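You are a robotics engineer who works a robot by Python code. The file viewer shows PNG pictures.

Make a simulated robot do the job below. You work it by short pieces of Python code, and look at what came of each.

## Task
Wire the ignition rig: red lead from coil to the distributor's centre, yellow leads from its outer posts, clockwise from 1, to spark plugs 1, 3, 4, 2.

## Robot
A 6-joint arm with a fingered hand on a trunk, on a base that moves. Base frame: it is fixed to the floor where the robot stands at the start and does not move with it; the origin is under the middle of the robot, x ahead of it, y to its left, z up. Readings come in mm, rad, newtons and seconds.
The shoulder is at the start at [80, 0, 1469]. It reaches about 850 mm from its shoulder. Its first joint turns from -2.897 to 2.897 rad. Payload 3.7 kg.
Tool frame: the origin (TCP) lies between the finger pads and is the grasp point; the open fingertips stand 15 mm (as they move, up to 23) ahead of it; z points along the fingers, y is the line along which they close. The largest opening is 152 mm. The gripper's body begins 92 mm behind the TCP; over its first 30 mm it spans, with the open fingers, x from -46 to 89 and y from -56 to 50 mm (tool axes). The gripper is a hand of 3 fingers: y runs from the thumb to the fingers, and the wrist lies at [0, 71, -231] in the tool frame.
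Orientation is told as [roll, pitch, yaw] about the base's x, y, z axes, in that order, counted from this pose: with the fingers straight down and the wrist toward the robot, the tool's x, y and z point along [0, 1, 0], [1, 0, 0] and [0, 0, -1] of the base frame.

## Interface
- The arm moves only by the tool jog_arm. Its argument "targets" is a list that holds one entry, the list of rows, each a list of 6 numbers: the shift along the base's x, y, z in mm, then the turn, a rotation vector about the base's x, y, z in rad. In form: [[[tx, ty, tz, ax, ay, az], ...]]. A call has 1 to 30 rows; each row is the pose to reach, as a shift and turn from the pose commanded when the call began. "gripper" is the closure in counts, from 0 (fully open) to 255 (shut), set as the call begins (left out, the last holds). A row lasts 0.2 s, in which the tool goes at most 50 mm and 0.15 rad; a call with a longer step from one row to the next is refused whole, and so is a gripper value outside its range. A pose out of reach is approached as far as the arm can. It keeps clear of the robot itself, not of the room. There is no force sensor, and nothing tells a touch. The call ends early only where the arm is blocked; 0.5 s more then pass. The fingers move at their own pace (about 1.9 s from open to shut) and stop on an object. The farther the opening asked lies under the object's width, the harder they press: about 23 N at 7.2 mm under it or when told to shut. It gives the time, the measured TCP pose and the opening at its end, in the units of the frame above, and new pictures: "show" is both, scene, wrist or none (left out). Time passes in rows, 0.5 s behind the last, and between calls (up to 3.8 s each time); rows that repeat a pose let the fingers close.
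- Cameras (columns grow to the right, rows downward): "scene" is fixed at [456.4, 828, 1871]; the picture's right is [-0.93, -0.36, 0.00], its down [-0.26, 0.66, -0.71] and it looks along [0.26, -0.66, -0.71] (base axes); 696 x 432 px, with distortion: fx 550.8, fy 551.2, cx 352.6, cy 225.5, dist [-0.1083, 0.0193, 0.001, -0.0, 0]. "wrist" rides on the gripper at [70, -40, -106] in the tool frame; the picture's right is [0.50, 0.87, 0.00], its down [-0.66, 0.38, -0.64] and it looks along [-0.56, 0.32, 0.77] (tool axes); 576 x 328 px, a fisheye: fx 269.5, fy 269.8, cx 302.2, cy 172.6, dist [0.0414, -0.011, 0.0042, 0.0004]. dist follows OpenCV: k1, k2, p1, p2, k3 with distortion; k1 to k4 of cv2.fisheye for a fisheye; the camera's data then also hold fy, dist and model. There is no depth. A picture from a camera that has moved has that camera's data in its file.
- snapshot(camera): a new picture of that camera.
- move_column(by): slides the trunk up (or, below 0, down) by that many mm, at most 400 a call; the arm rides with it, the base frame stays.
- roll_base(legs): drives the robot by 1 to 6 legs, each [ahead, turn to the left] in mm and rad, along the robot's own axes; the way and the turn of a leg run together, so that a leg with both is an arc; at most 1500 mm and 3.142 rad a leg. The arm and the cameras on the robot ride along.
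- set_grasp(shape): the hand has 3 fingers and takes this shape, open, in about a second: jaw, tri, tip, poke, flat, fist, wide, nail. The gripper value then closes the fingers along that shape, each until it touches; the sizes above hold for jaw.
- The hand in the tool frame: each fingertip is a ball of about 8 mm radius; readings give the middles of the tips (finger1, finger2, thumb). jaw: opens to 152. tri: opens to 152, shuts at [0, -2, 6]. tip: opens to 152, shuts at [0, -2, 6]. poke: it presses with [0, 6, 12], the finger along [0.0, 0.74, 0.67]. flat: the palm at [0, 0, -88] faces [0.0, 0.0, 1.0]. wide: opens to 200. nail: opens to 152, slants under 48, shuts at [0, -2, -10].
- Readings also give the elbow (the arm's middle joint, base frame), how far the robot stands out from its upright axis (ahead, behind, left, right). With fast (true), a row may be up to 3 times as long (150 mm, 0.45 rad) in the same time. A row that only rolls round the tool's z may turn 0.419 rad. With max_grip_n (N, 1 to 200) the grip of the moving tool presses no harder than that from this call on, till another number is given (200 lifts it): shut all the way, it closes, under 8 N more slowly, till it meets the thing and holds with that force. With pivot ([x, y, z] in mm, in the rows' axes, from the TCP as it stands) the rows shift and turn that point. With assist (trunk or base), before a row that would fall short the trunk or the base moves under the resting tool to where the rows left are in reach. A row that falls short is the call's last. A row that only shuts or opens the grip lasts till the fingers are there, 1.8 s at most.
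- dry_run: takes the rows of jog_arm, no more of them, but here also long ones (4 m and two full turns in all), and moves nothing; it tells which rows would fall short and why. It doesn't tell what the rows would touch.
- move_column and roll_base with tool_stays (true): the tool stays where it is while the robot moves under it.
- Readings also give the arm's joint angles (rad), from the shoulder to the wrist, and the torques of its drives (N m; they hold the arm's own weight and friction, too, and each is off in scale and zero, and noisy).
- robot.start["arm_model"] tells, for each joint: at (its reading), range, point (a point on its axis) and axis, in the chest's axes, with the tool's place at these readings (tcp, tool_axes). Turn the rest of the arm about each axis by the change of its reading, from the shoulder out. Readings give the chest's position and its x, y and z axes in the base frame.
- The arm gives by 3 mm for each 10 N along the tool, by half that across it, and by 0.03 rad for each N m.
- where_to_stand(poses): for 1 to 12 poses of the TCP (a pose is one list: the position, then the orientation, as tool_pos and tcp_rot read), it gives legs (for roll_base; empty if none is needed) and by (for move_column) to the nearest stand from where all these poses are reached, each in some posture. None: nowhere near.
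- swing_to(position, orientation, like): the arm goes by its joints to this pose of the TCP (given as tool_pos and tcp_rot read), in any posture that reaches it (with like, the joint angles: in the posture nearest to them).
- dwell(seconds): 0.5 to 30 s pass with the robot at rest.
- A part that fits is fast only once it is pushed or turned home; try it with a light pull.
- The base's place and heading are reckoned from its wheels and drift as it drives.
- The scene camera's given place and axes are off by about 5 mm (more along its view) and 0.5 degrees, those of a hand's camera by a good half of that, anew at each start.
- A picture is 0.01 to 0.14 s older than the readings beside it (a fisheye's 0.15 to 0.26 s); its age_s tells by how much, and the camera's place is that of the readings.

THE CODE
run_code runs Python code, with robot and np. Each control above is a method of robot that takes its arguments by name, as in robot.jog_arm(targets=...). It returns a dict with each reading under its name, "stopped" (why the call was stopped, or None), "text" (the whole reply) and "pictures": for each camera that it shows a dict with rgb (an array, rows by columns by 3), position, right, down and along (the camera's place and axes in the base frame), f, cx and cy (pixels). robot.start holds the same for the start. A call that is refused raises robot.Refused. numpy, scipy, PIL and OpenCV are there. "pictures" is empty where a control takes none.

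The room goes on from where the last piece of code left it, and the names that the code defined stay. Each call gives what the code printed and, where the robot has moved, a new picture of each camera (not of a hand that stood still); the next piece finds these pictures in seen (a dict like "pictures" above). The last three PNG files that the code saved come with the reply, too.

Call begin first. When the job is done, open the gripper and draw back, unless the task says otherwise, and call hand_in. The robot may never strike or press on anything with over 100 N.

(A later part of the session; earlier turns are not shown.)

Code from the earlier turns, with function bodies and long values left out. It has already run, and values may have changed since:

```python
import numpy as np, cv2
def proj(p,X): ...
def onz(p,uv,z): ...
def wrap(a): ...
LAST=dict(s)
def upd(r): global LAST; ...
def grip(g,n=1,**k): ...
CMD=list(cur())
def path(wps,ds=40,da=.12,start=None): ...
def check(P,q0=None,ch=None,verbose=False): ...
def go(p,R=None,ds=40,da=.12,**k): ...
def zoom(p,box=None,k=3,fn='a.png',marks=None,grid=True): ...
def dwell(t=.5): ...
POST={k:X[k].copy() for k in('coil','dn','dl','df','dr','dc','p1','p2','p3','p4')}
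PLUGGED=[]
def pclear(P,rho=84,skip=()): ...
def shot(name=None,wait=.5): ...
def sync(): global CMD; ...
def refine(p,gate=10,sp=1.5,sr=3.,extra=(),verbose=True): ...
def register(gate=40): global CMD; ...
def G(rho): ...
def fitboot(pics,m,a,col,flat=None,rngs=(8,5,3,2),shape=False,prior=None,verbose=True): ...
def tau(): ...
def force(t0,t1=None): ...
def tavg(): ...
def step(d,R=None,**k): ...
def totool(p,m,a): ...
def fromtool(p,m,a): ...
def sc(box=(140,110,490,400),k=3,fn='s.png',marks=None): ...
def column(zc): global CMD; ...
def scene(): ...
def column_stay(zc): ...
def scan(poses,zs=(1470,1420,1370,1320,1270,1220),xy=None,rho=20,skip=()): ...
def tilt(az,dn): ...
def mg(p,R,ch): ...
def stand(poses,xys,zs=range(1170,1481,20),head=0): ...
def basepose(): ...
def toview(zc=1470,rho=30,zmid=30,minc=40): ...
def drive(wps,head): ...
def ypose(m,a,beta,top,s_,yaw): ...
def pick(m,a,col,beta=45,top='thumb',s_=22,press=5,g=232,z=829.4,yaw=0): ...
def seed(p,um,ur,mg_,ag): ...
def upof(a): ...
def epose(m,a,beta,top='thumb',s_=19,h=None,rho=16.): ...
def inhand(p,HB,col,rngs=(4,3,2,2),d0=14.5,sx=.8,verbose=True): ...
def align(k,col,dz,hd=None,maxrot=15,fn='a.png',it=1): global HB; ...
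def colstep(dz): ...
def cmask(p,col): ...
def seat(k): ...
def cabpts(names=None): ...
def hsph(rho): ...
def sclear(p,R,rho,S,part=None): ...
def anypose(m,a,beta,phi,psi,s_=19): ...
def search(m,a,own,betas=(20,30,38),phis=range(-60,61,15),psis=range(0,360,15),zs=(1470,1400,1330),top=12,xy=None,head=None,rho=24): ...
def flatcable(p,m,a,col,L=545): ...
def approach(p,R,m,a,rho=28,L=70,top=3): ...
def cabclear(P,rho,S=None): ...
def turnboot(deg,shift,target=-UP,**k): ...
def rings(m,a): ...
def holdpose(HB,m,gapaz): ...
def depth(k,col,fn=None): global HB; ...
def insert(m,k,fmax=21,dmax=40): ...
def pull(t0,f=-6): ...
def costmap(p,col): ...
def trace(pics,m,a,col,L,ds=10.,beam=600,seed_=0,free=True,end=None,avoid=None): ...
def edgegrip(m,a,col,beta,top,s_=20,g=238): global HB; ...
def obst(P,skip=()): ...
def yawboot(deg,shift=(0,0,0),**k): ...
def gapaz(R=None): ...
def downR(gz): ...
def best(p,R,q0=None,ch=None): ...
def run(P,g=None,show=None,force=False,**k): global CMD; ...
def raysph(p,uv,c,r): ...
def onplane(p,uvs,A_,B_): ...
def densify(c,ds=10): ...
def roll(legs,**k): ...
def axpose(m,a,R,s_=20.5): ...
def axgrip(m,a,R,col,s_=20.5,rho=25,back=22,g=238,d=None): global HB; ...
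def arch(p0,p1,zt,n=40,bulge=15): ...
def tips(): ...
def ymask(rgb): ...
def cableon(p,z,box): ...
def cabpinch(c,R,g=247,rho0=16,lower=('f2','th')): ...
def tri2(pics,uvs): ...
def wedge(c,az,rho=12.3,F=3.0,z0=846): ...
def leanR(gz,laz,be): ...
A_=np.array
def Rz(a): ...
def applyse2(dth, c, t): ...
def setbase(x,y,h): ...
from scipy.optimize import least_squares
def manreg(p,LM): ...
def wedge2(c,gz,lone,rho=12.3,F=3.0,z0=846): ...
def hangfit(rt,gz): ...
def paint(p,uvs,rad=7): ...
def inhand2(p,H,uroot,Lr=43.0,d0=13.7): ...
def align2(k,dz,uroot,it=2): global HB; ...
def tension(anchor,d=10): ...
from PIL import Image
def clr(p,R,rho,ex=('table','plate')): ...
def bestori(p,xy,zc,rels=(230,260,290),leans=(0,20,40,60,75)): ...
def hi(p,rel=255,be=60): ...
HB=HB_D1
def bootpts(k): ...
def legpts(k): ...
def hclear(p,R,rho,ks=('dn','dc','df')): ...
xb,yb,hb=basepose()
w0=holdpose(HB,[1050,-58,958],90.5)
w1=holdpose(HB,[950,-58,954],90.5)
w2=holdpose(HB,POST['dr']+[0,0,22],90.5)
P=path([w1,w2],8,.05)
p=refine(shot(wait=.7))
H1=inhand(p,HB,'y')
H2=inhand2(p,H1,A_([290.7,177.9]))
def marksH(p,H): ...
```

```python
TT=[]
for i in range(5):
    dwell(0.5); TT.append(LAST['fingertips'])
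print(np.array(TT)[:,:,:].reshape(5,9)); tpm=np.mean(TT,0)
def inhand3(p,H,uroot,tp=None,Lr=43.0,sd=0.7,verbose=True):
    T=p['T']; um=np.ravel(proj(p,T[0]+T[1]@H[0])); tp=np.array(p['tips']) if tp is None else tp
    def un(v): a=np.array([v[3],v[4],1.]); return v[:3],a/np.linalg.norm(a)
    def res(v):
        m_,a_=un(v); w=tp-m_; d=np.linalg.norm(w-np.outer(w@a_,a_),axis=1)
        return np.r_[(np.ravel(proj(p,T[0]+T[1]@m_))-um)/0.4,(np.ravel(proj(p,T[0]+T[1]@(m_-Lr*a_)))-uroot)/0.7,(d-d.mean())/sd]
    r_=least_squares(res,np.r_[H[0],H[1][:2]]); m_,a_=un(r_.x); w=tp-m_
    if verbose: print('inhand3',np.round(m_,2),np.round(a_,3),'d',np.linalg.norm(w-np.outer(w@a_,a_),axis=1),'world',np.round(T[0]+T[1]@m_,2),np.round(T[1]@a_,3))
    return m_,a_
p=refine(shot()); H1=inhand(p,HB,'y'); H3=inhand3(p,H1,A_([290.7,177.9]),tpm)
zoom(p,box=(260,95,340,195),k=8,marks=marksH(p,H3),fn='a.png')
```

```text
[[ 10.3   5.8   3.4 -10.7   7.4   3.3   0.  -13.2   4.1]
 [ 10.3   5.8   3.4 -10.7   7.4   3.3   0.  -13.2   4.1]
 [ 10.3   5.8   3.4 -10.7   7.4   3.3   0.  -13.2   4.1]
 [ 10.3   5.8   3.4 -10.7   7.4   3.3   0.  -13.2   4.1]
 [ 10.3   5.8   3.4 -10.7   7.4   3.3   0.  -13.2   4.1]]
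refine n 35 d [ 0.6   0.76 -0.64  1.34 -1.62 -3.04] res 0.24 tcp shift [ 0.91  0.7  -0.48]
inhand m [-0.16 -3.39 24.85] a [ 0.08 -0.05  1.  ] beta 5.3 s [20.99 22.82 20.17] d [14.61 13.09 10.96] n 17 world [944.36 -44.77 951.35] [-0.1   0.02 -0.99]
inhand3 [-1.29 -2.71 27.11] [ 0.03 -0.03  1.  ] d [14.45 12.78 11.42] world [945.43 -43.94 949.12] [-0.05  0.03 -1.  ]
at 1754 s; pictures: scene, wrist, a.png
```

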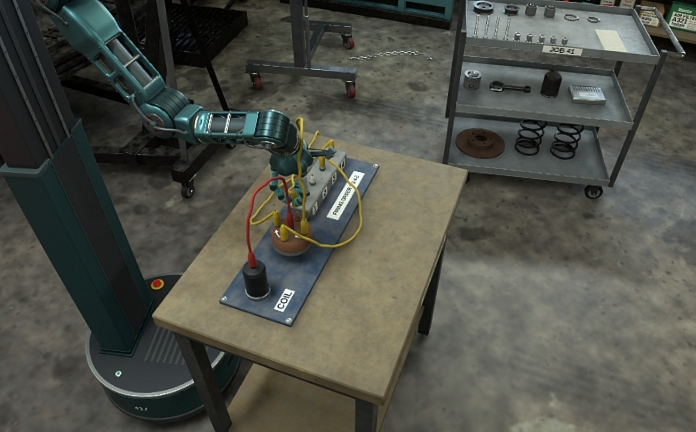

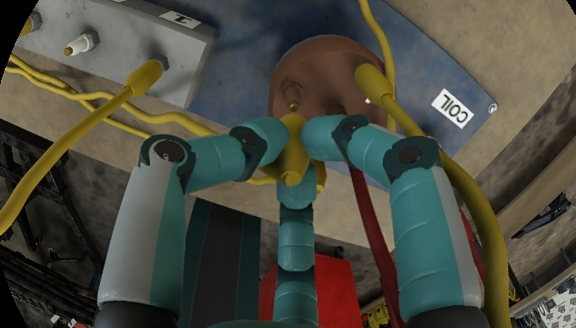

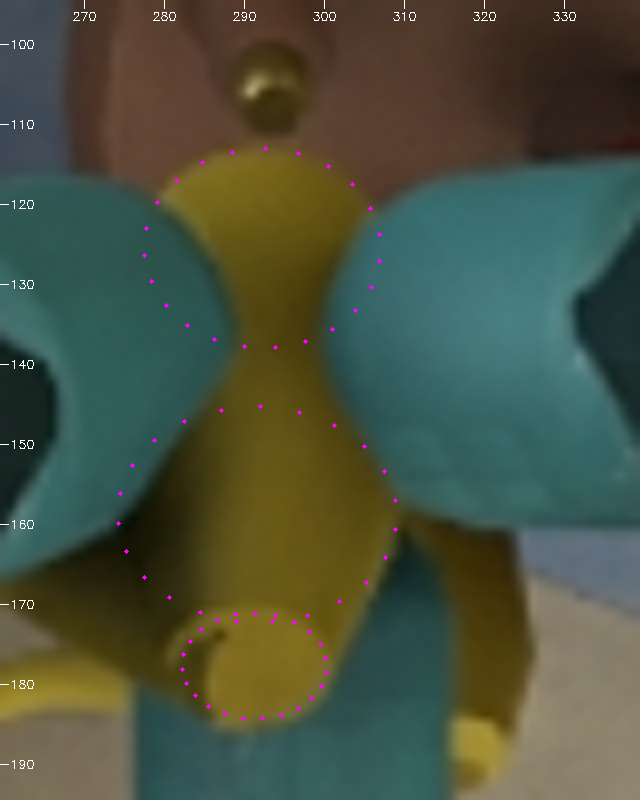

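```python
pp,m,H=align2('dr',10,[290.7,177.9],it=2)
zoom(pp,box=(260,95,340,195),k=8,marks=np.r_[marksH(pp,H),proj(pp,np.array([POST['dr'],POST['dr']-[0,0,23]]))],fn='a.png'); print(LAST['fingertips'])
```

```text
inhand2 [-1.42 -2.76 27.25] [ 0.03 -0.04  1.  ] res [ 0.5  0.   0.7 -0.   1.2 -1.4 -3.2] world [945.58 -43.63 948.96] [-0.05  0.03 -1.  ]
 mouth err [ 2.83 -0.05 19.57] tilt 3.4
inhand2 [-1.28 -2.63 27.23] [ 0.03 -0.03  1.  ] res [ 0.5  0.   0.7 -0.   1.1 -1.4 -3.2] world [943.91 -44.24 939.96] [-0.01  0.   -1.  ]
 mouth err [ 1.16 -0.67 10.57] tilt 0.4
inhand2 [-1.17 -2.74 27.35] [ 0.03 -0.04  1.  ] res [ 0.5  0.   0.7 -0.   1.1 -1.4 -3.2] world [942.23 -43.26 939.26] [-0.  0. -1.]
 mouth err [-0.52  0.32  9.88] tilt 0.1
[[10.3, 5.8, 3.4], [-10.7, 7.4, 3.3], [0.0, -13.2, 4.1]]
at 1756 s; pictures: scene, wrist, a.png
```

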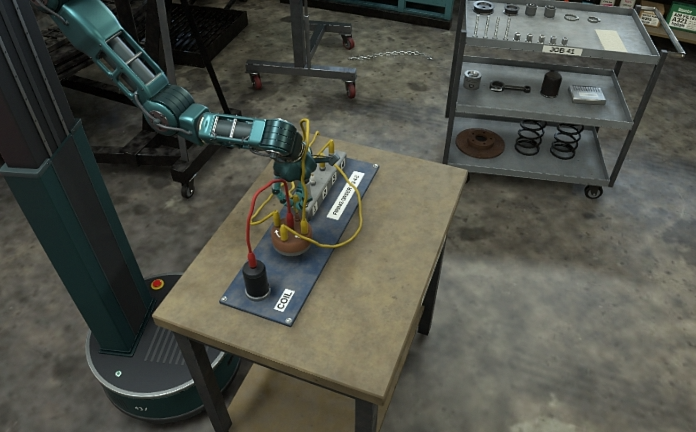

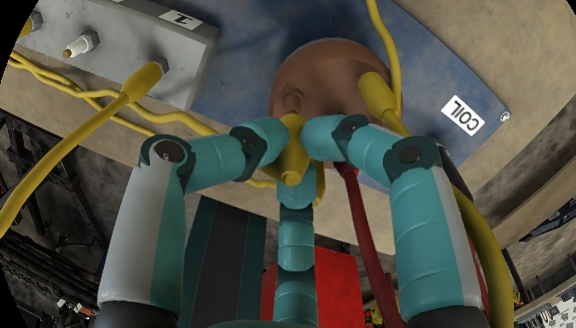

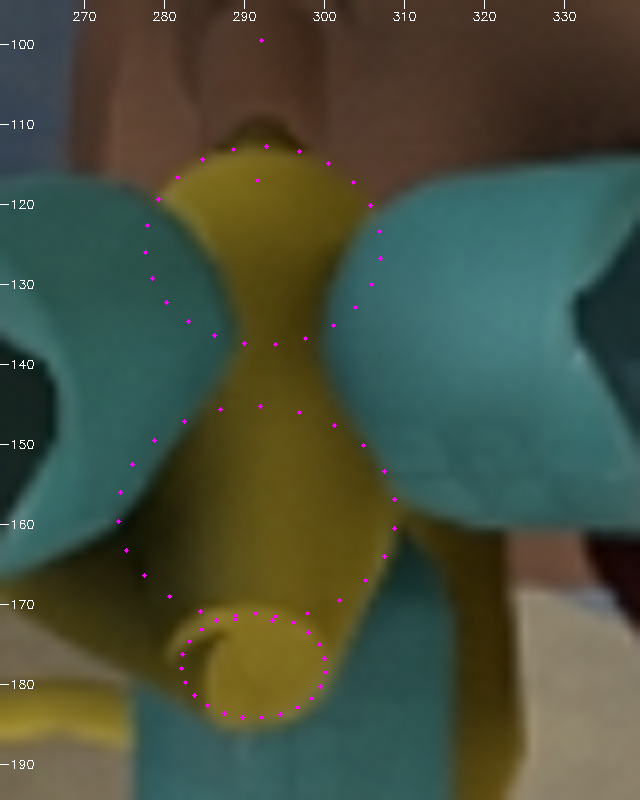

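```python
HB=H
t0=insert(m,'dr',fmax=24,dmax=42)
p=refine(shot()); zoom(p,box=(260,95,340,195),k=8,fn='a.png'); print(LAST['fingertips'])
H1=inhand(p,HB,'y'); print(fromtool(p,*H1)[0]-POST['dr'])
```

```text
1/1.3:0(0,-0) -2/-1.4:0(0,0) -5/-2.3:3(1,-0) -8/-6.8:1(1,0) -10/-9.1:3(2,0) -12/-10.8:4(3,1) -14/-12.6:5(3,0) -16/-14.5:5(2,0) -18/-15.8:5(3,1) -20/-16.2:7(2,1) -22/-17.8:10(3,1) -24/-18.9:13(4,1) -26/-18.6:16(5,0) -28/-19.3:17(5,1) -30/-19.6:19(6,-0) -32/-20.9:23(6,1) -34/-24.3:17(4,-0) -36/-26.5:18(4,1)
refine n 36 d [ 1.61  0.87 -0.69  0.46 -1.2  -4.4 ] res 0.22 tcp shift [ 1.9   0.6  -0.58]
[[6.6, 3.9, 1.0], [-12.1, 7.0, 3.6], [-0.2, -13.7, 3.5]]
inhand m [-3.32 -3.96 20.35] a [ 0.11 -0.04  0.99] beta 6.5 s [18.47 18.   16.03] d [13.91 12.4  11.47] n 15 world [942.24 -43.64 909.28] [-0.08 -0.01 -1.  ]
[ -0.51  -0.06 -20.1 ]
at 1767 s; pictures: scene, wrist, a.png
```

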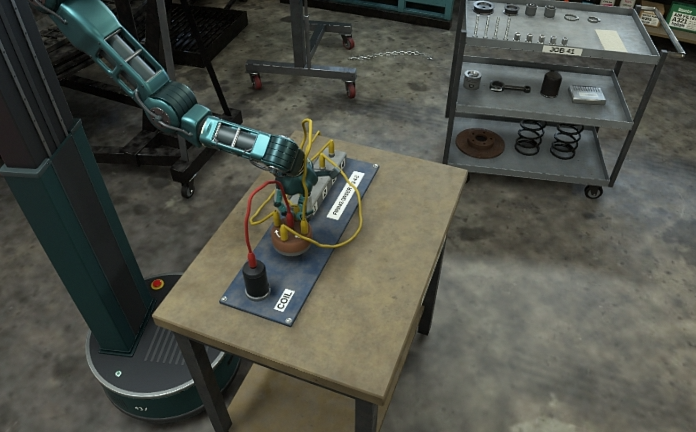

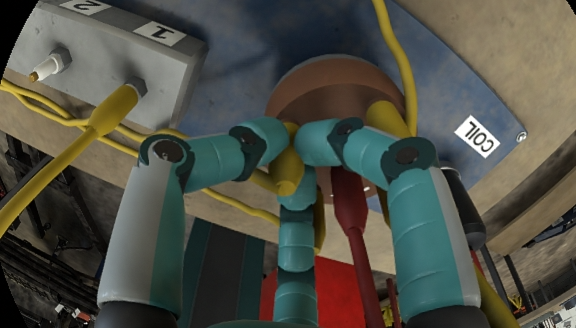

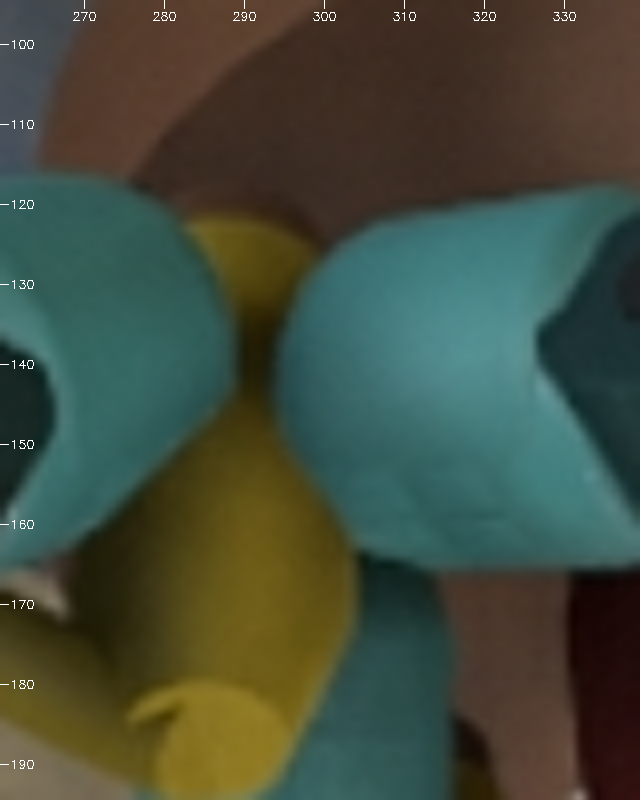

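```python
HB=H1
log=[]
for i in range(12):
    F_=force(t0); step([0,0,4 if F_[2]>8 else 2]); F_=force(t0); log.append(f'{F_[2]:.0f}({F_[0]:.0f},{F_[1]:.0f})')
    if F_[2]<-7: break
print(log, CMD[0])
p=refine(shot()); zoom(p,box=(260,95,340,205),k=8,fn='a.png'); print(LAST['fingertips'])
H1=inhand(p,HB,'y',rngs=(8,6,4,3,2)); print(fromtool(p,*H1)[0]-POST['dr'])
```

```text
['-0(-14,9)', '-2(-14,9)', '-4(-15,9)', '-5(-15,9)', '-5(-13,8)', '-4(-12,7)', '-5(-11,7)', '-5(-8,5)', '-2(-5,2)', '-2(-4,1)', '-4(-3,0)', '-3(-2,0)'] [936.78 -40.93 945.88]
refine n 29 d [ 0.36  1.29 -0.2   0.56 -0.07 -3.99] res 0.19 tcp shift [ 0.52  1.06 -0.17]
[[9.4, 6.2, 5.4], [-14.8, 8.5, 8.4], [0.3, -17.0, 8.4]]
inhand m [-1.84 -4.42 33.04] a [ 0.13 -0.02  0.99] beta 7.6 s [26.11 26.34 23.92] d [17.93 15.75 14.05] n 19 world [940.78 -44.22 912.09] [-0.1   0.01 -0.99]
[ -1.96  -0.65 -17.29]
at 1776 s; pictures: scene, wrist, a.png
```

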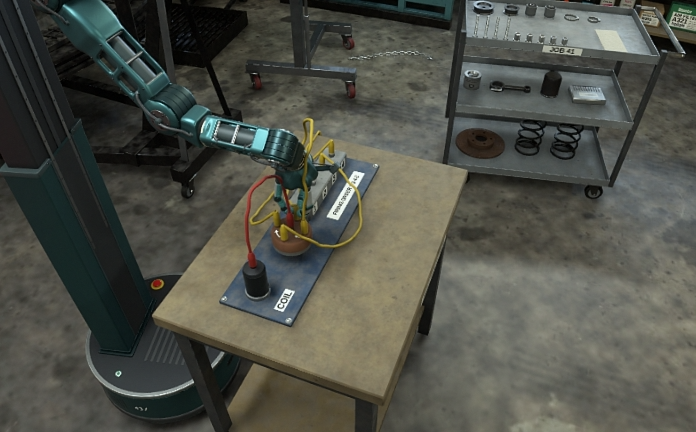

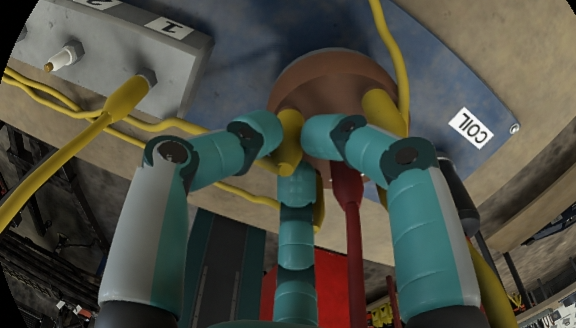

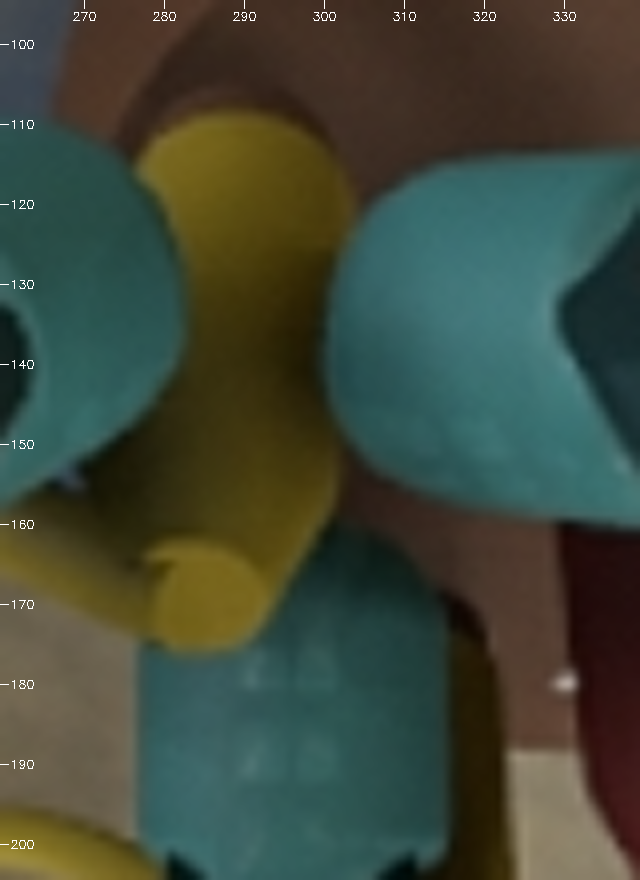

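```python
grip(G(24)); step([0,-2,8],ds=4); dwell(1); sync(); print(force(t0))
pA=refine(shot(wait=.7))
m1,a1_=fitboot([pA],seat('dr'),A_([0,0,-1.]),'y'); print(m1-POST['dr'])
m2,a2_=fitboot([pA],seat('dn'),A_([0,0,-1.]),'y'); print(m2-POST['dn'])
Hs=totool(pA,seat('dr'),A_([0,0,-1.]))
zoom(pA,box=(250,75,340,185),k=8,marks=marksH(pA,Hs),fn='a.png')
```

```text
[-0.06  0.18  0.36]
refine n 23 d [ 0.73  1.11  0.14  0.8  -0.19 -2.07] res 0.2 tcp shift [0.83 1.04 0.18]
boot [941.94 -44.02 910.64] [-0.08 -0.01 -1.  ] az -170.2 n [47] res 0.13 
[ -0.81  -0.45 -18.75]
boot [907.52  -3.77 901.71] [ 0.11 -0.1  -0.99] az -40.3 n [25] res 0.23 
[  2.2    3.21 -27.83]
at 1780 s; pictures: scene, wrist, a.png
```

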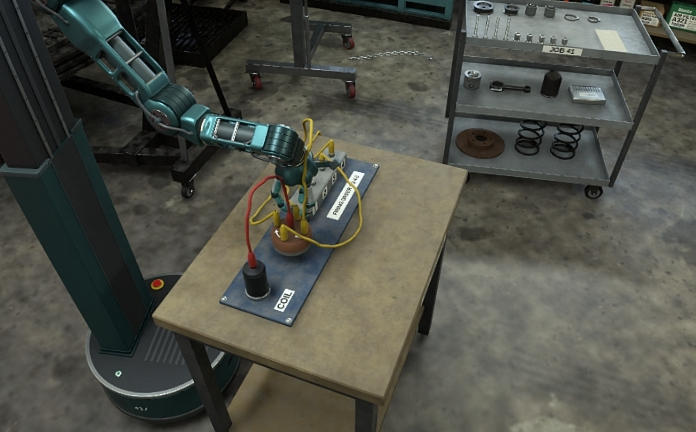

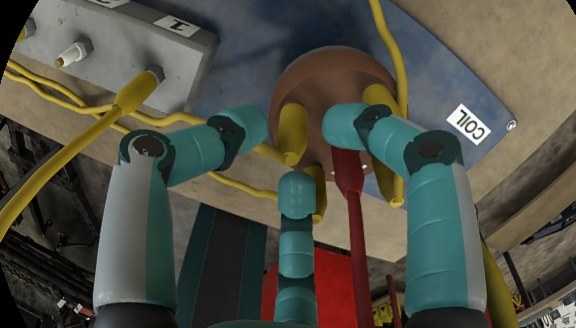

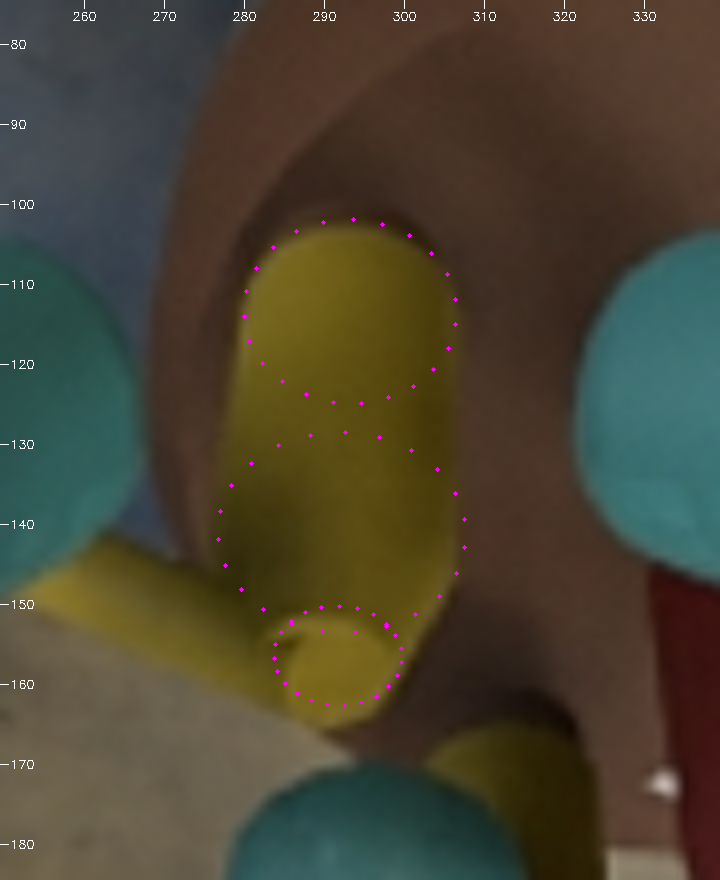

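```python
off=pA['T'][0]-CMD[0]; dR=pA['T'][1]@CMD[1].T
gp,_=axpose(seat('dr'),A_([0,0,-1.]),downR(91),s_=21.0)
print(off, hclear(gp,downR(91),20))
grip(G(20)); go(gp-off+[0,0,14],dR.T@downR(91),ds=5); t1=tau()
go(gp-off+[0,0,6],None,ds=4); print(force(t1)); go(gp-off,None,ds=3); print(force(t1))
p=refine(shot(wait=.7)); e=gp-p['T'][0]; print('resid',e)
zoom(p,box=(250,85,340,205),k=7,marks=marksH(p,totool(p,seat('dr'),A_([0,0,-1.]))),fn='a.png')
```

```text
[0.83 1.04 0.21] {'dn': 2.1, 'dnleg': -1.5, 'dc': 15.3, 'dcleg': -11.8, 'df': 1.2}
[0.12 0.07 0.39]
[0.59 0.28 0.49]
refine n 33 d [ 0.69  0.91 -0.64  1.58 -0.46 -2.45] res 0.27 tcp shift [ 0.84  0.91 -0.55]
resid [-0.91 -0.11  0.71]
at 1785 s; pictures: scene, wrist, a.png
```

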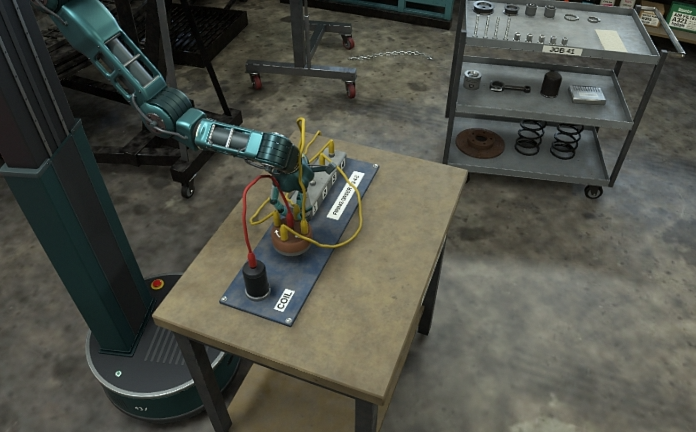

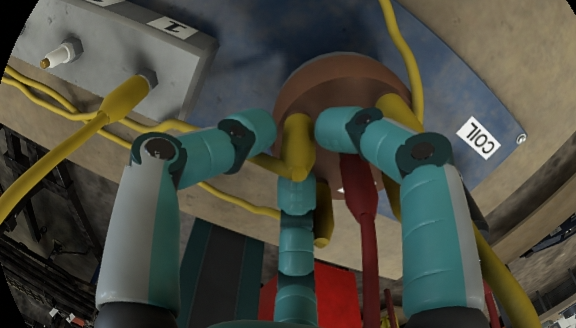

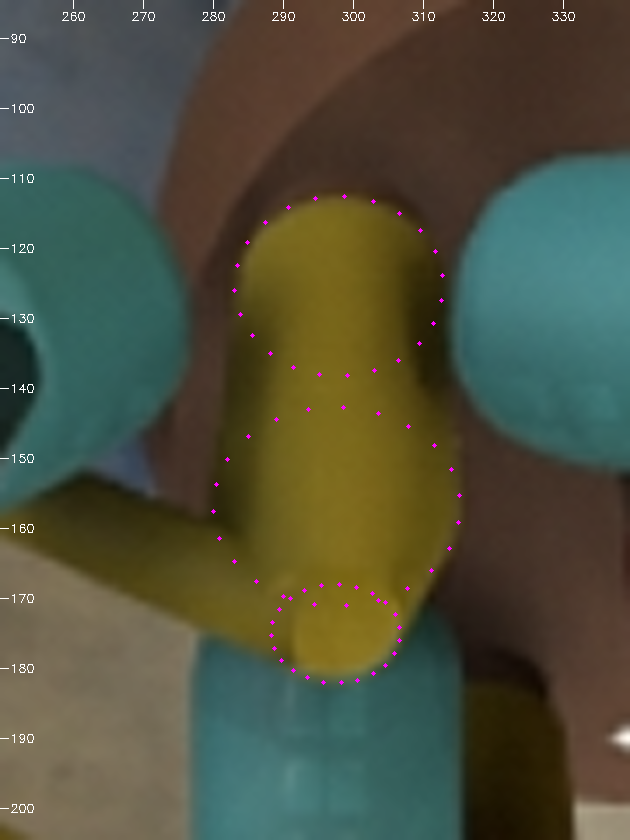

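```python
u=p['T'][1]@A_([0.5,0.87,0]); step(e*[1,1,1]+u*1.0); t1=tau(); grip(238); dwell(.5); print(force(t1),LAST['fingertips']); z0=tavg()[2]
log=[]
for i in range(8):
    step([0,0,-2]); F_=force(t1); log.append(f'{tavg()[2]-z0:.1f}:{F_[2]:.0f}({F_[0]:.0f},{F_[1]:.0f})')
    if F_[2]>20: break
print(log); log=[]
for i in range(14):
    F_=force(t1); step([0,0,4 if F_[2]>8 else 2]); F_=force(t1); log.append(f'{tavg()[2]-z0:.1f}:{F_[2]:.0f}({F_[0]:.0f},{F_[1]:.0f})')
    if F_[2]<-7: break
print(log)
p=refine(shot()); zoom(p,box=(250,85,340,205),k=7,marks=marksH(p,totool(p,seat('dr'),A_([0,0,-1.]))),fn='a.png'); print(LAST['fingertips'])
```

```text
[ 0.98 -1.92 -4.44] [[11.1, 6.5, 5.2], [-11.8, 7.2, 4.6], [-0.4, -14.0, 6.5]]
['-0.5:-0(1,-2)', '-0.9:3(-0,-2)', '-1.9:6(2,-1)', '-2.3:9(3,-2)', '-2.4:11(3,-1)', '-2.9:14(2,-1)', '-3.6:17(4,-0)', '-4.0:21(5,0)']
['-3.0:14(3,-1)', '-2.2:7(3,-2)', '-3.1:3(2,-1)', '-2.8:1(-0,-3)', '-2.1:-2(-0,-1)', '-1.1:-6(-1,-1)', '-0.9:-10(-0,-0)']
refine n 26 d [ 1.16  0.93 -0.76  2.36 -1.43 -2.26] res 0.2 tcp shift [ 1.4   1.03 -0.57]
[[11.6, 6.8, 5.4], [-13.7, 5.7, 5.0], [-0.4, -14.0, 6.5]]
at 1796 s; pictures: scene, wrist, a.png
```

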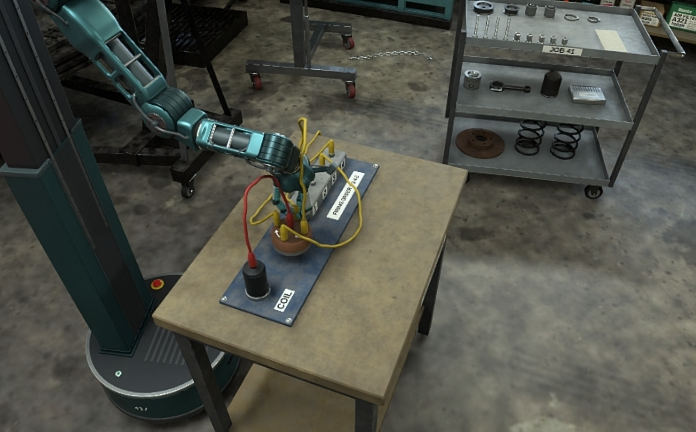

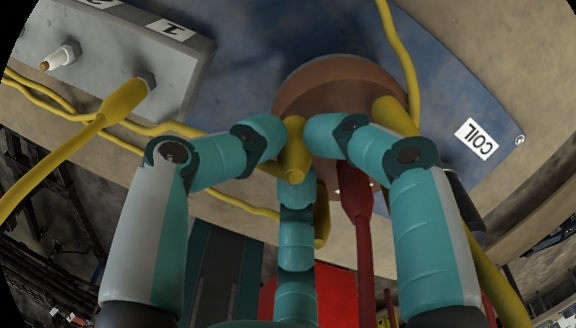

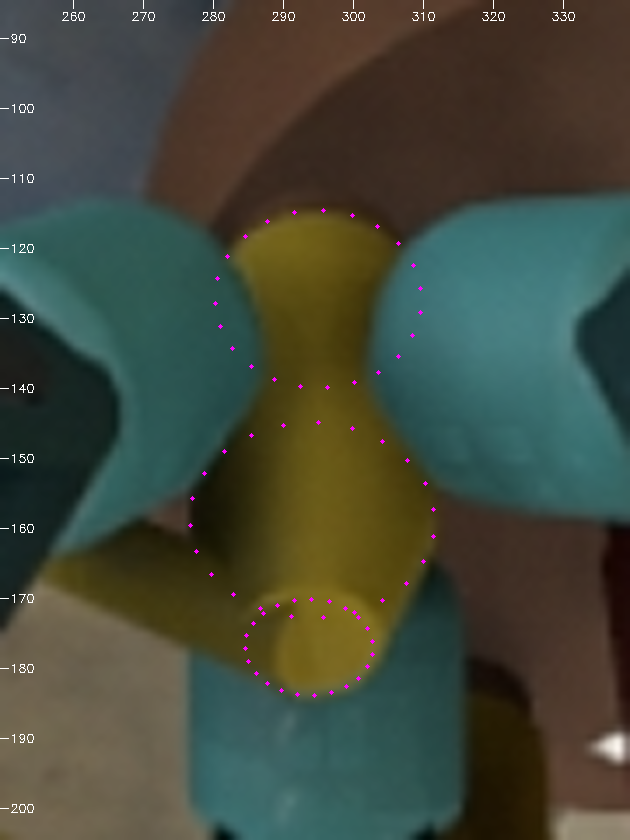

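```python
step([0,0,-5]); print(force(t1)); grip(G(20)); PLUGGED.append('dr')
step([0,0,20],ds=5); step([0,-4,28],ds=6); print(CMD[0],force(t1))
step([8,-10,2],ds=6); 
P=path([([1060,-58,990],downR(88))],10,.05); print(check(P)[:2],pclear(P,20)); run(P); dwell(1.5)
sc((200,60,420,280),5)
```

```text
[ 2.3   0.47 -3.27]
[940.49 -47.86 981.28] [-0.22  0.37  0.5 ]
(np.float64(0.16417532786281153), np.float64(0.05590050287020931)) (np.float64(0.16), np.float64(0.06), (np.float64(18.5), 'dr'))
at 1806 s; pictures: scene, wrist, s.png
```

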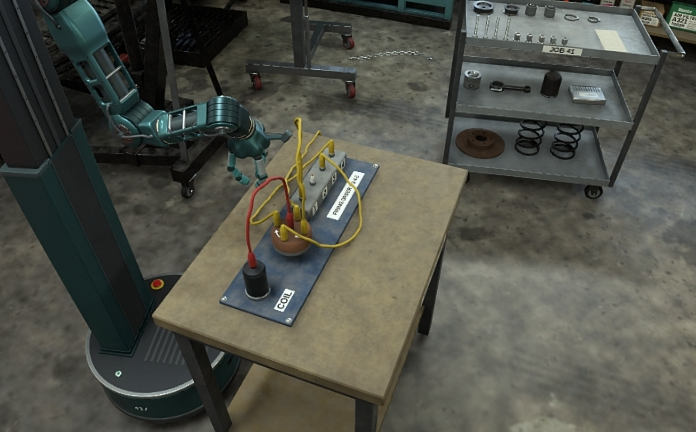

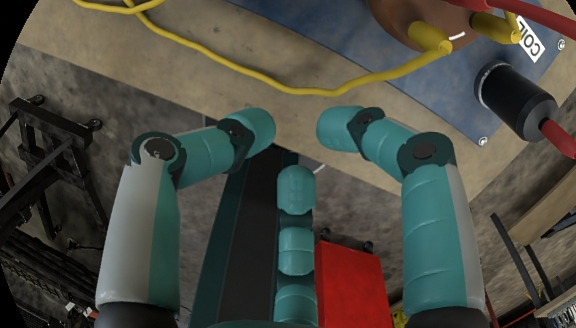

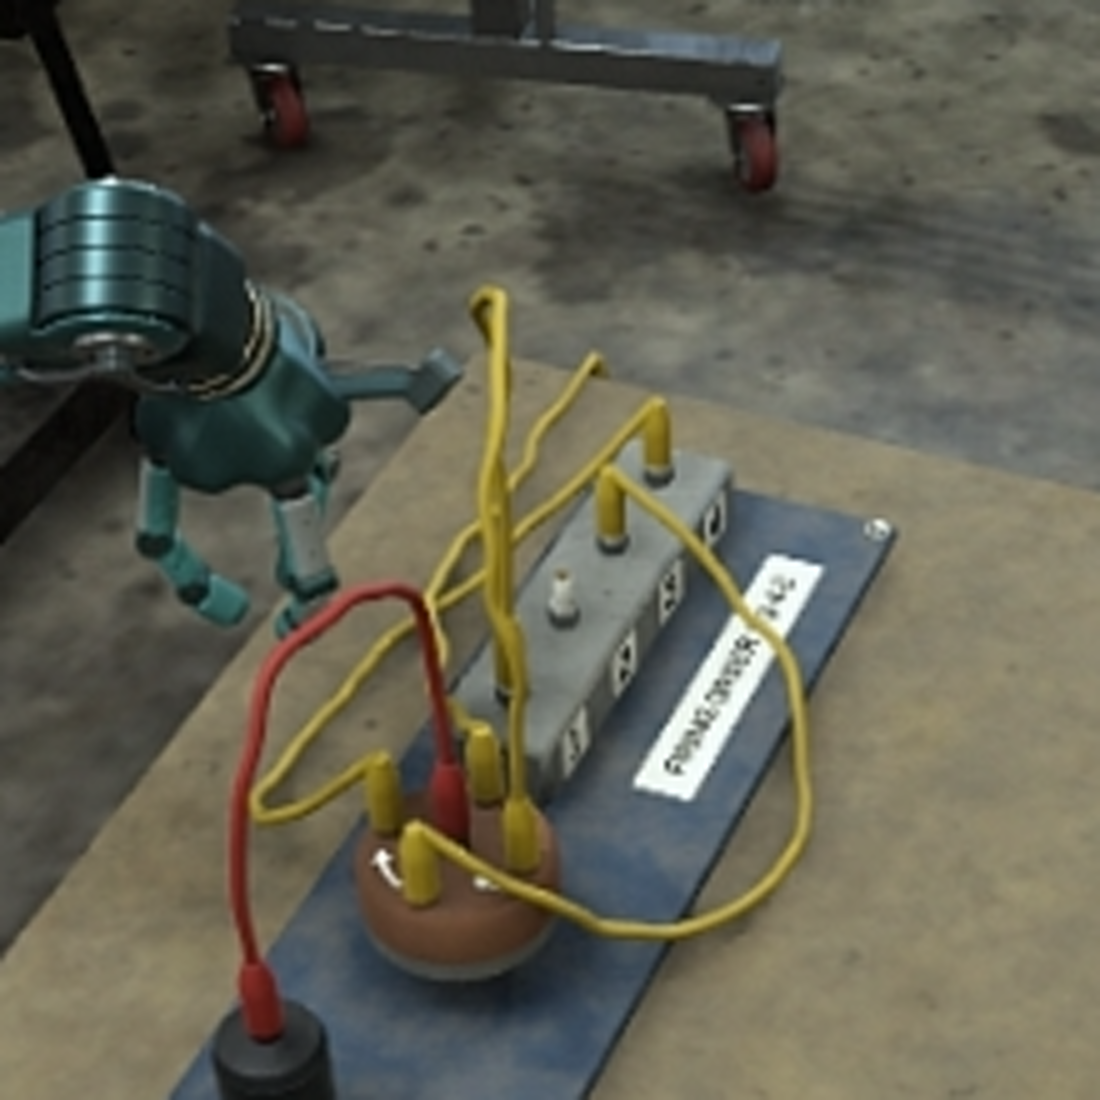

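```python
WP=[(A_([1110,-130,985.]),downR(88)),(A_([1110,-300,980.]),downR(92))]
P=path(WP,20,.06); print(check(P)[:2],pclear(P,20),cabclear(P,20,cabpts(['A','red']))); run(P); sync()
pD1=refine(shot(wait=.7))
tg=[(A_([1095,-460,860.]),downR(95)),(A_([1090,-540,866.]),downR(95)),(A_([1090,-540,800.]),downR(95))]
scan([tuple(CMD)]+tg,zs=(1480,1400,1350,1300,1260),rho=20)
Image.fromarray(pD1['rgb']).resize((1152,656),Image.LANCZOS).save('w.png')
```

```text
(np.float64(0.18591642236394734), np.float64(0.05640576104012762)) (np.float64(0.19), np.float64(0.06), (np.float64(72.3), 'df')) [ 14.  11.  15.  26.  39.  48.  61.  68.  72.  79.  90. 103. 118. 133.]
refine n 17 d [ 0.68  0.49 -0.01  1.17 -0.72 -1.78] res 0.24 tcp shift [0.83 0.5  0.09]
1480 ['0.59/1.6/101', '   --   ', '   --   ', '   --   ']
1400 ['0.35/1.8/101', '   --   ', '   --   ', '   --   ']
1350 ['0.21/1.9/101', '0.70/0.7/25', '   --   ', '   --   ']
1300 ['0.07/1.9/101', '0.65/1.0/25', '   --   ', '   --   ']
1260 ['   --   ', '0.59/1.1/25', '   --   ', '   --   ']
at 1811 s; pictures: scene, wrist, w.png
```

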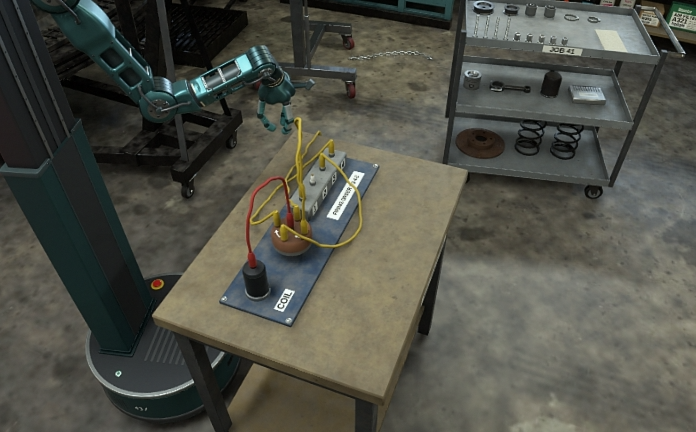

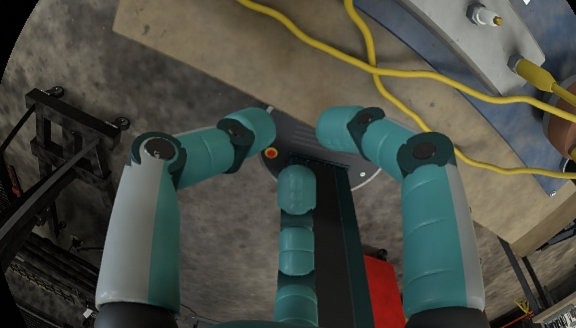

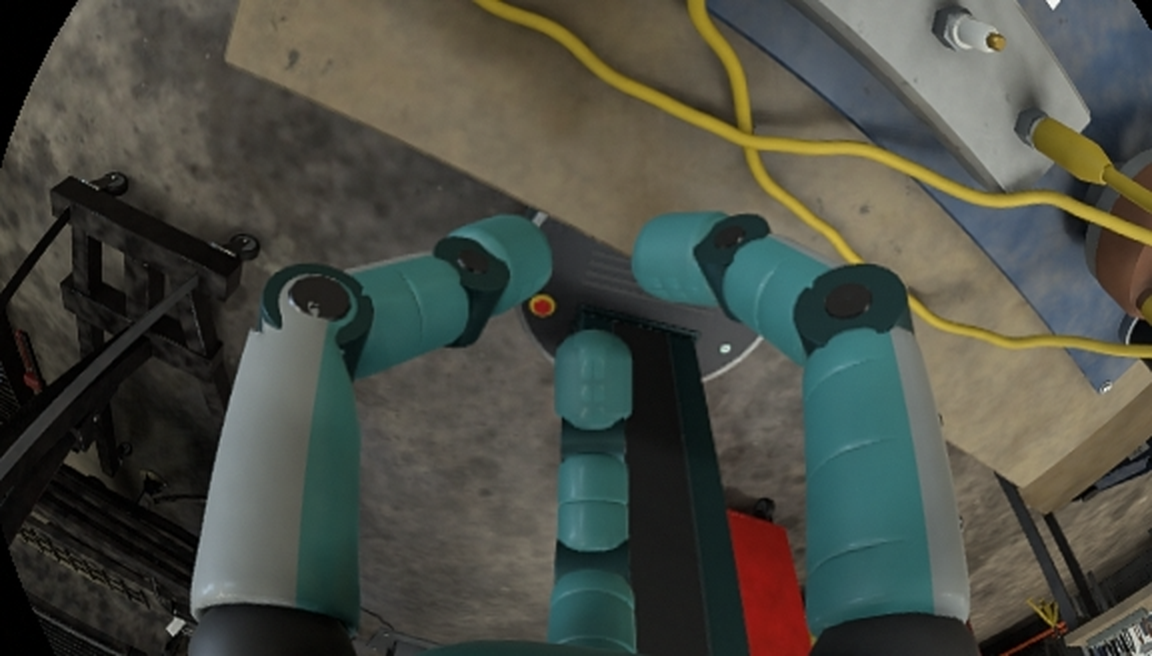

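```python
HBn=(A_([-1,-3,25.5]),A_([0,-0.08,1.])/np.linalg.norm([0,-0.08,1.]))
tg2=tg+[(A_([1090,-540,790.]),leanR(95,-70,12))]+[holdpose(HBn,POST['p2']+[0,0,dz],gz) for gz in (65,) for dz in (35,-30)]
for xy in ([1491,-90],[1491,-130],[1495,-170]):
    print(xy); scan([tuple(CMD)]+tg2,zs=(1480,1420,1370,1320),xy=xy,rho=20)
```

```text
[1491, -90]
1480 ['0.35/1.9/101', '0.81/0.9/25', '   --   ', '   --   ', '   --   ', '0.54/1.5/45', '0.72/1.2/4']
1420 ['0.17/2.0/101', '0.75/1.2/25', '0.75/0.8/39', '   --   ', '   --   ', '0.36/1.6/45', '0.56/1.4/4']
1370 ['0.03/2.1/101', '0.64/1.4/25', '0.77/1.0/39', '0.62/0.7/1', '   --   ', '0.22/1.7/45', '0.40/1.6/4']
1320 ['   --   ', '0.49/1.5/25', '0.65/1.2/39', '0.81/1.0/1', '0.70/0.7/4', '0.08/1.8/45', '0.26/1.7/4']
[1491, -130]
1480 ['0.27/1.9/101', '0.71/1.0/25', '0.56/0.6/39', '   --   ', '   --   ', '0.49/1.5/45', '0.70/1.2/4']
1420 ['0.10/2.1/101', '0.67/1.3/25', '0.86/1.0/39', '0.47/0.5/1', '   --   ', '0.31/1.6/45', '0.50/1.5/4']
1370 ['   --   ', '0.56/1.5/25', '0.71/1.2/39', '0.88/0.9/1', '0.69/0.7/4', '0.17/1.7/45', '0.35/1.6/4']
1320 ['   --   ', '0.42/1.7/25', '0.56/1.4/39', '0.76/1.2/1', '0.73/1.0/4', '0.04/1.8/45', '0.21/1.7/4']
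[1495, -170]
1480 ['0.19/1.9/101', '0.64/1.1/25', '0.81/0.8/39', '   --   ', '   --   ', '0.45/1.4/45', '0.65/1.2/4']
1420 ['0.03/2.1/101', '0.61/1.4/25', '0.77/1.2/39', '0.76/0.8/1', '0.54/0.6/4', '0.27/1.6/45', '0.46/1.4/4']
1370 ['   --   ', '0.49/1.6/25', '0.63/1.4/39', '0.78/1.1/1', '0.84/1.0/4', '0.13/1.7/45', '0.31/1.6/4']
1320 ['   --   ', '0.35/1.7/25', '0.48/1.5/39', '0.68/1.3/1', '0.68/1.2/4', '0.01/1.8/45', '0.17/1.7/4']
at 1811 s; pictures: none, as the robot has not moved
```

```python
xb,yb,hb=basepose(); tn=float(wrap(np.radians(272)-hb))
r=upd(robot.roll_base(legs=[[0,tn],[195,0],[0,-tn]],tool_stays=True)); print(r['stopped'], r['text'][:200]); dwell(2); sync(); print(basepose(),CMD[0],LAST['joint angles'])
p=refine(shot(wait=.7))
```

```text
None t: 1836.8
tool_pos: [1177.0, -299.9, 980.2]
tcp_rot: [0.003, -0.007, 1.696]
finger_gap: 23.5
shape: jaw
fingertips: [[17.8, 10.3, 6.8], [-16.6, 10.0, 5.4], [0.3, -21.1, 7.0]]
joint angles: [0.073, 0.0
(np.float64(1500.2728164375546), np.float64(-144.01171849358502), np.float64(-2.8315550608182956)) [1117.27 -311.67  979.52] [0.073, 0.091, 0.0, 1.895, 0.696, -1.782, 1.967]
refine n 14 d [-0.97  4.12 -0.3   2.45  0.77 -7.27] res 0.19 tcp shift [-0.75  3.9  -0.25]
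at 1840 s; pictures: scene, wrist
```

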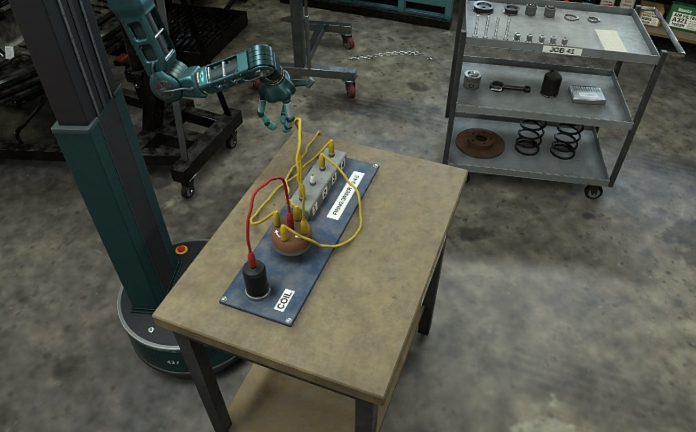

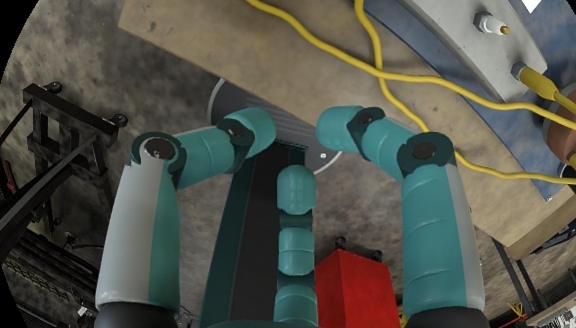

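```python
go([1045,-300,985],downR(80),ds=20); sync(); p=refine(shot(wait=.7)); register(12); dwell(.5); sync(); p=refine(shot(wait=.5)); print(basepose())
P=path([(A_([1095,-430,975.]),downR(92))],20,.06); print(check(P)[:2],pclear(P,20)); run(P); column(1390); sync(); print(CMD[0])
P=path([(A_([1092,-505,868.]),downR(95))],15,.06); print(check(P)[:2],pclear(P,20)); run(P); sync()
pE=shot(wait=.8); Image.fromarray(pE['rgb']).resize((1152,656),Image.LANCZOS).save('w.png')
```

```text
refine n 12 d [ 0.41  4.03  0.48  3.6   3.01 -6.59] res 0.32 tcp shift [0.25 3.93 0.35]
register n 17 dtheta -9.3 shift [0.02 5.28 0.  ]
refine n 26 d [-0.66 -0.83  0.73  0.88 -0.3   1.23] res 0.24 tcp shift [-0.66 -0.64  0.78]
(np.float64(1501.3264359560062), np.float64(-143.32563038938463), np.float64(-2.840869333852377))
(np.float64(0.36019695638054094), np.float64(0.046316745771945576)) (np.float64(0.36), np.float64(0.05), (np.float64(61.5), 'p3'))
[1095.75 -429.48  891.42]
(np.float64(0.5132994851734292), np.float64(0.06055028382801897)) (np.float64(0.51), np.float64(0.06), (np.float64(33.0), 'table'))
at 1852 s; pictures: scene, wrist, w.png
```

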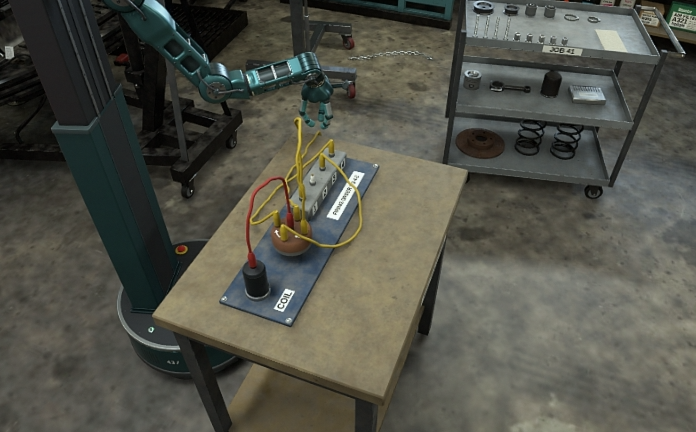

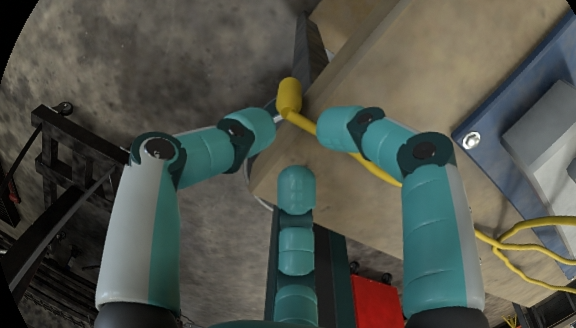

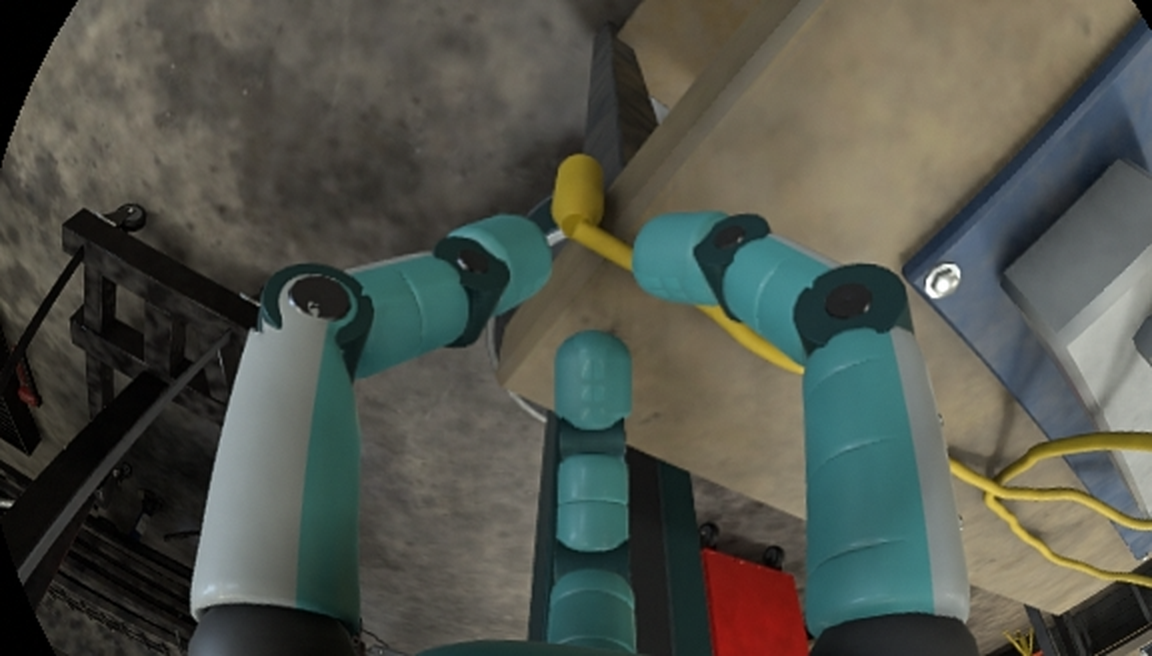

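```python
rt=onz(pE,(286.5,113),824); print(rt)
m0,a0=fitboot([pE],rt-[0,0,43],A_([0,0,-1.]),'y',rngs=(10,8,5,3,2)); print(m0-43*a0)
zoom(pE,box=(240,0,460,220),k=5,fn='a.png',marks=proj(pE,np.array([[x,-499,821] for x in range(1000,1180,10)],float)))
go([1092,-465,868],downR(60),ds=15,da=.08); sync(); pF=shot(wait=.8)
W=cableon(pF,824.5,(1040,1150,-520,-330))
for y in range(-510,-340,10):
    k=np.abs(W[:,1]-y)<3
    if k.sum(): print(y,np.round(np.median(W[k,0]),1),k.sum(),end=' | ')
print()
W=cableon(pE,824.5,(1040,1150,-520,-330))
for y in range(-510,-340,10):
    k=np.abs(W[:,1]-y)<3
    if k.sum(): print(y,np.round(np.median(W[k,0]),1),k.sum(),end=' | ')
```

```text
[1095.51 -511.65  824.  ]
boot [1093.77 -512.47  786.28] [ 0.02 -0.01 -1.  ] az -29.8 n [42] res 0.08 
[1092.96 -512.01  829.27]
-510 1086.2 158 | -500 1073.1 37 | -480 1092.7 85 | -470 1092.7 111 | -460 1092.7 105 | -450 1091.2 28 | -410 1090.4 15 | -400 1089.3 85 | -390 1086.5 77 | -380 1086.7 73 | -370 1088.0 65 | -360 1087.2 66 | -350 1085.7 62 | 
-510 1090.4 232 | -500 1094.9 106 | -490 1096.1 35 | -460 1095.3 1 | -450 1095.0 31 | -440 1095.3 47 | -430 1095.8 47 | -420 1095.9 35 | -410 1095.6 14 |
at 1855 s; pictures: scene, wrist, a.png
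```

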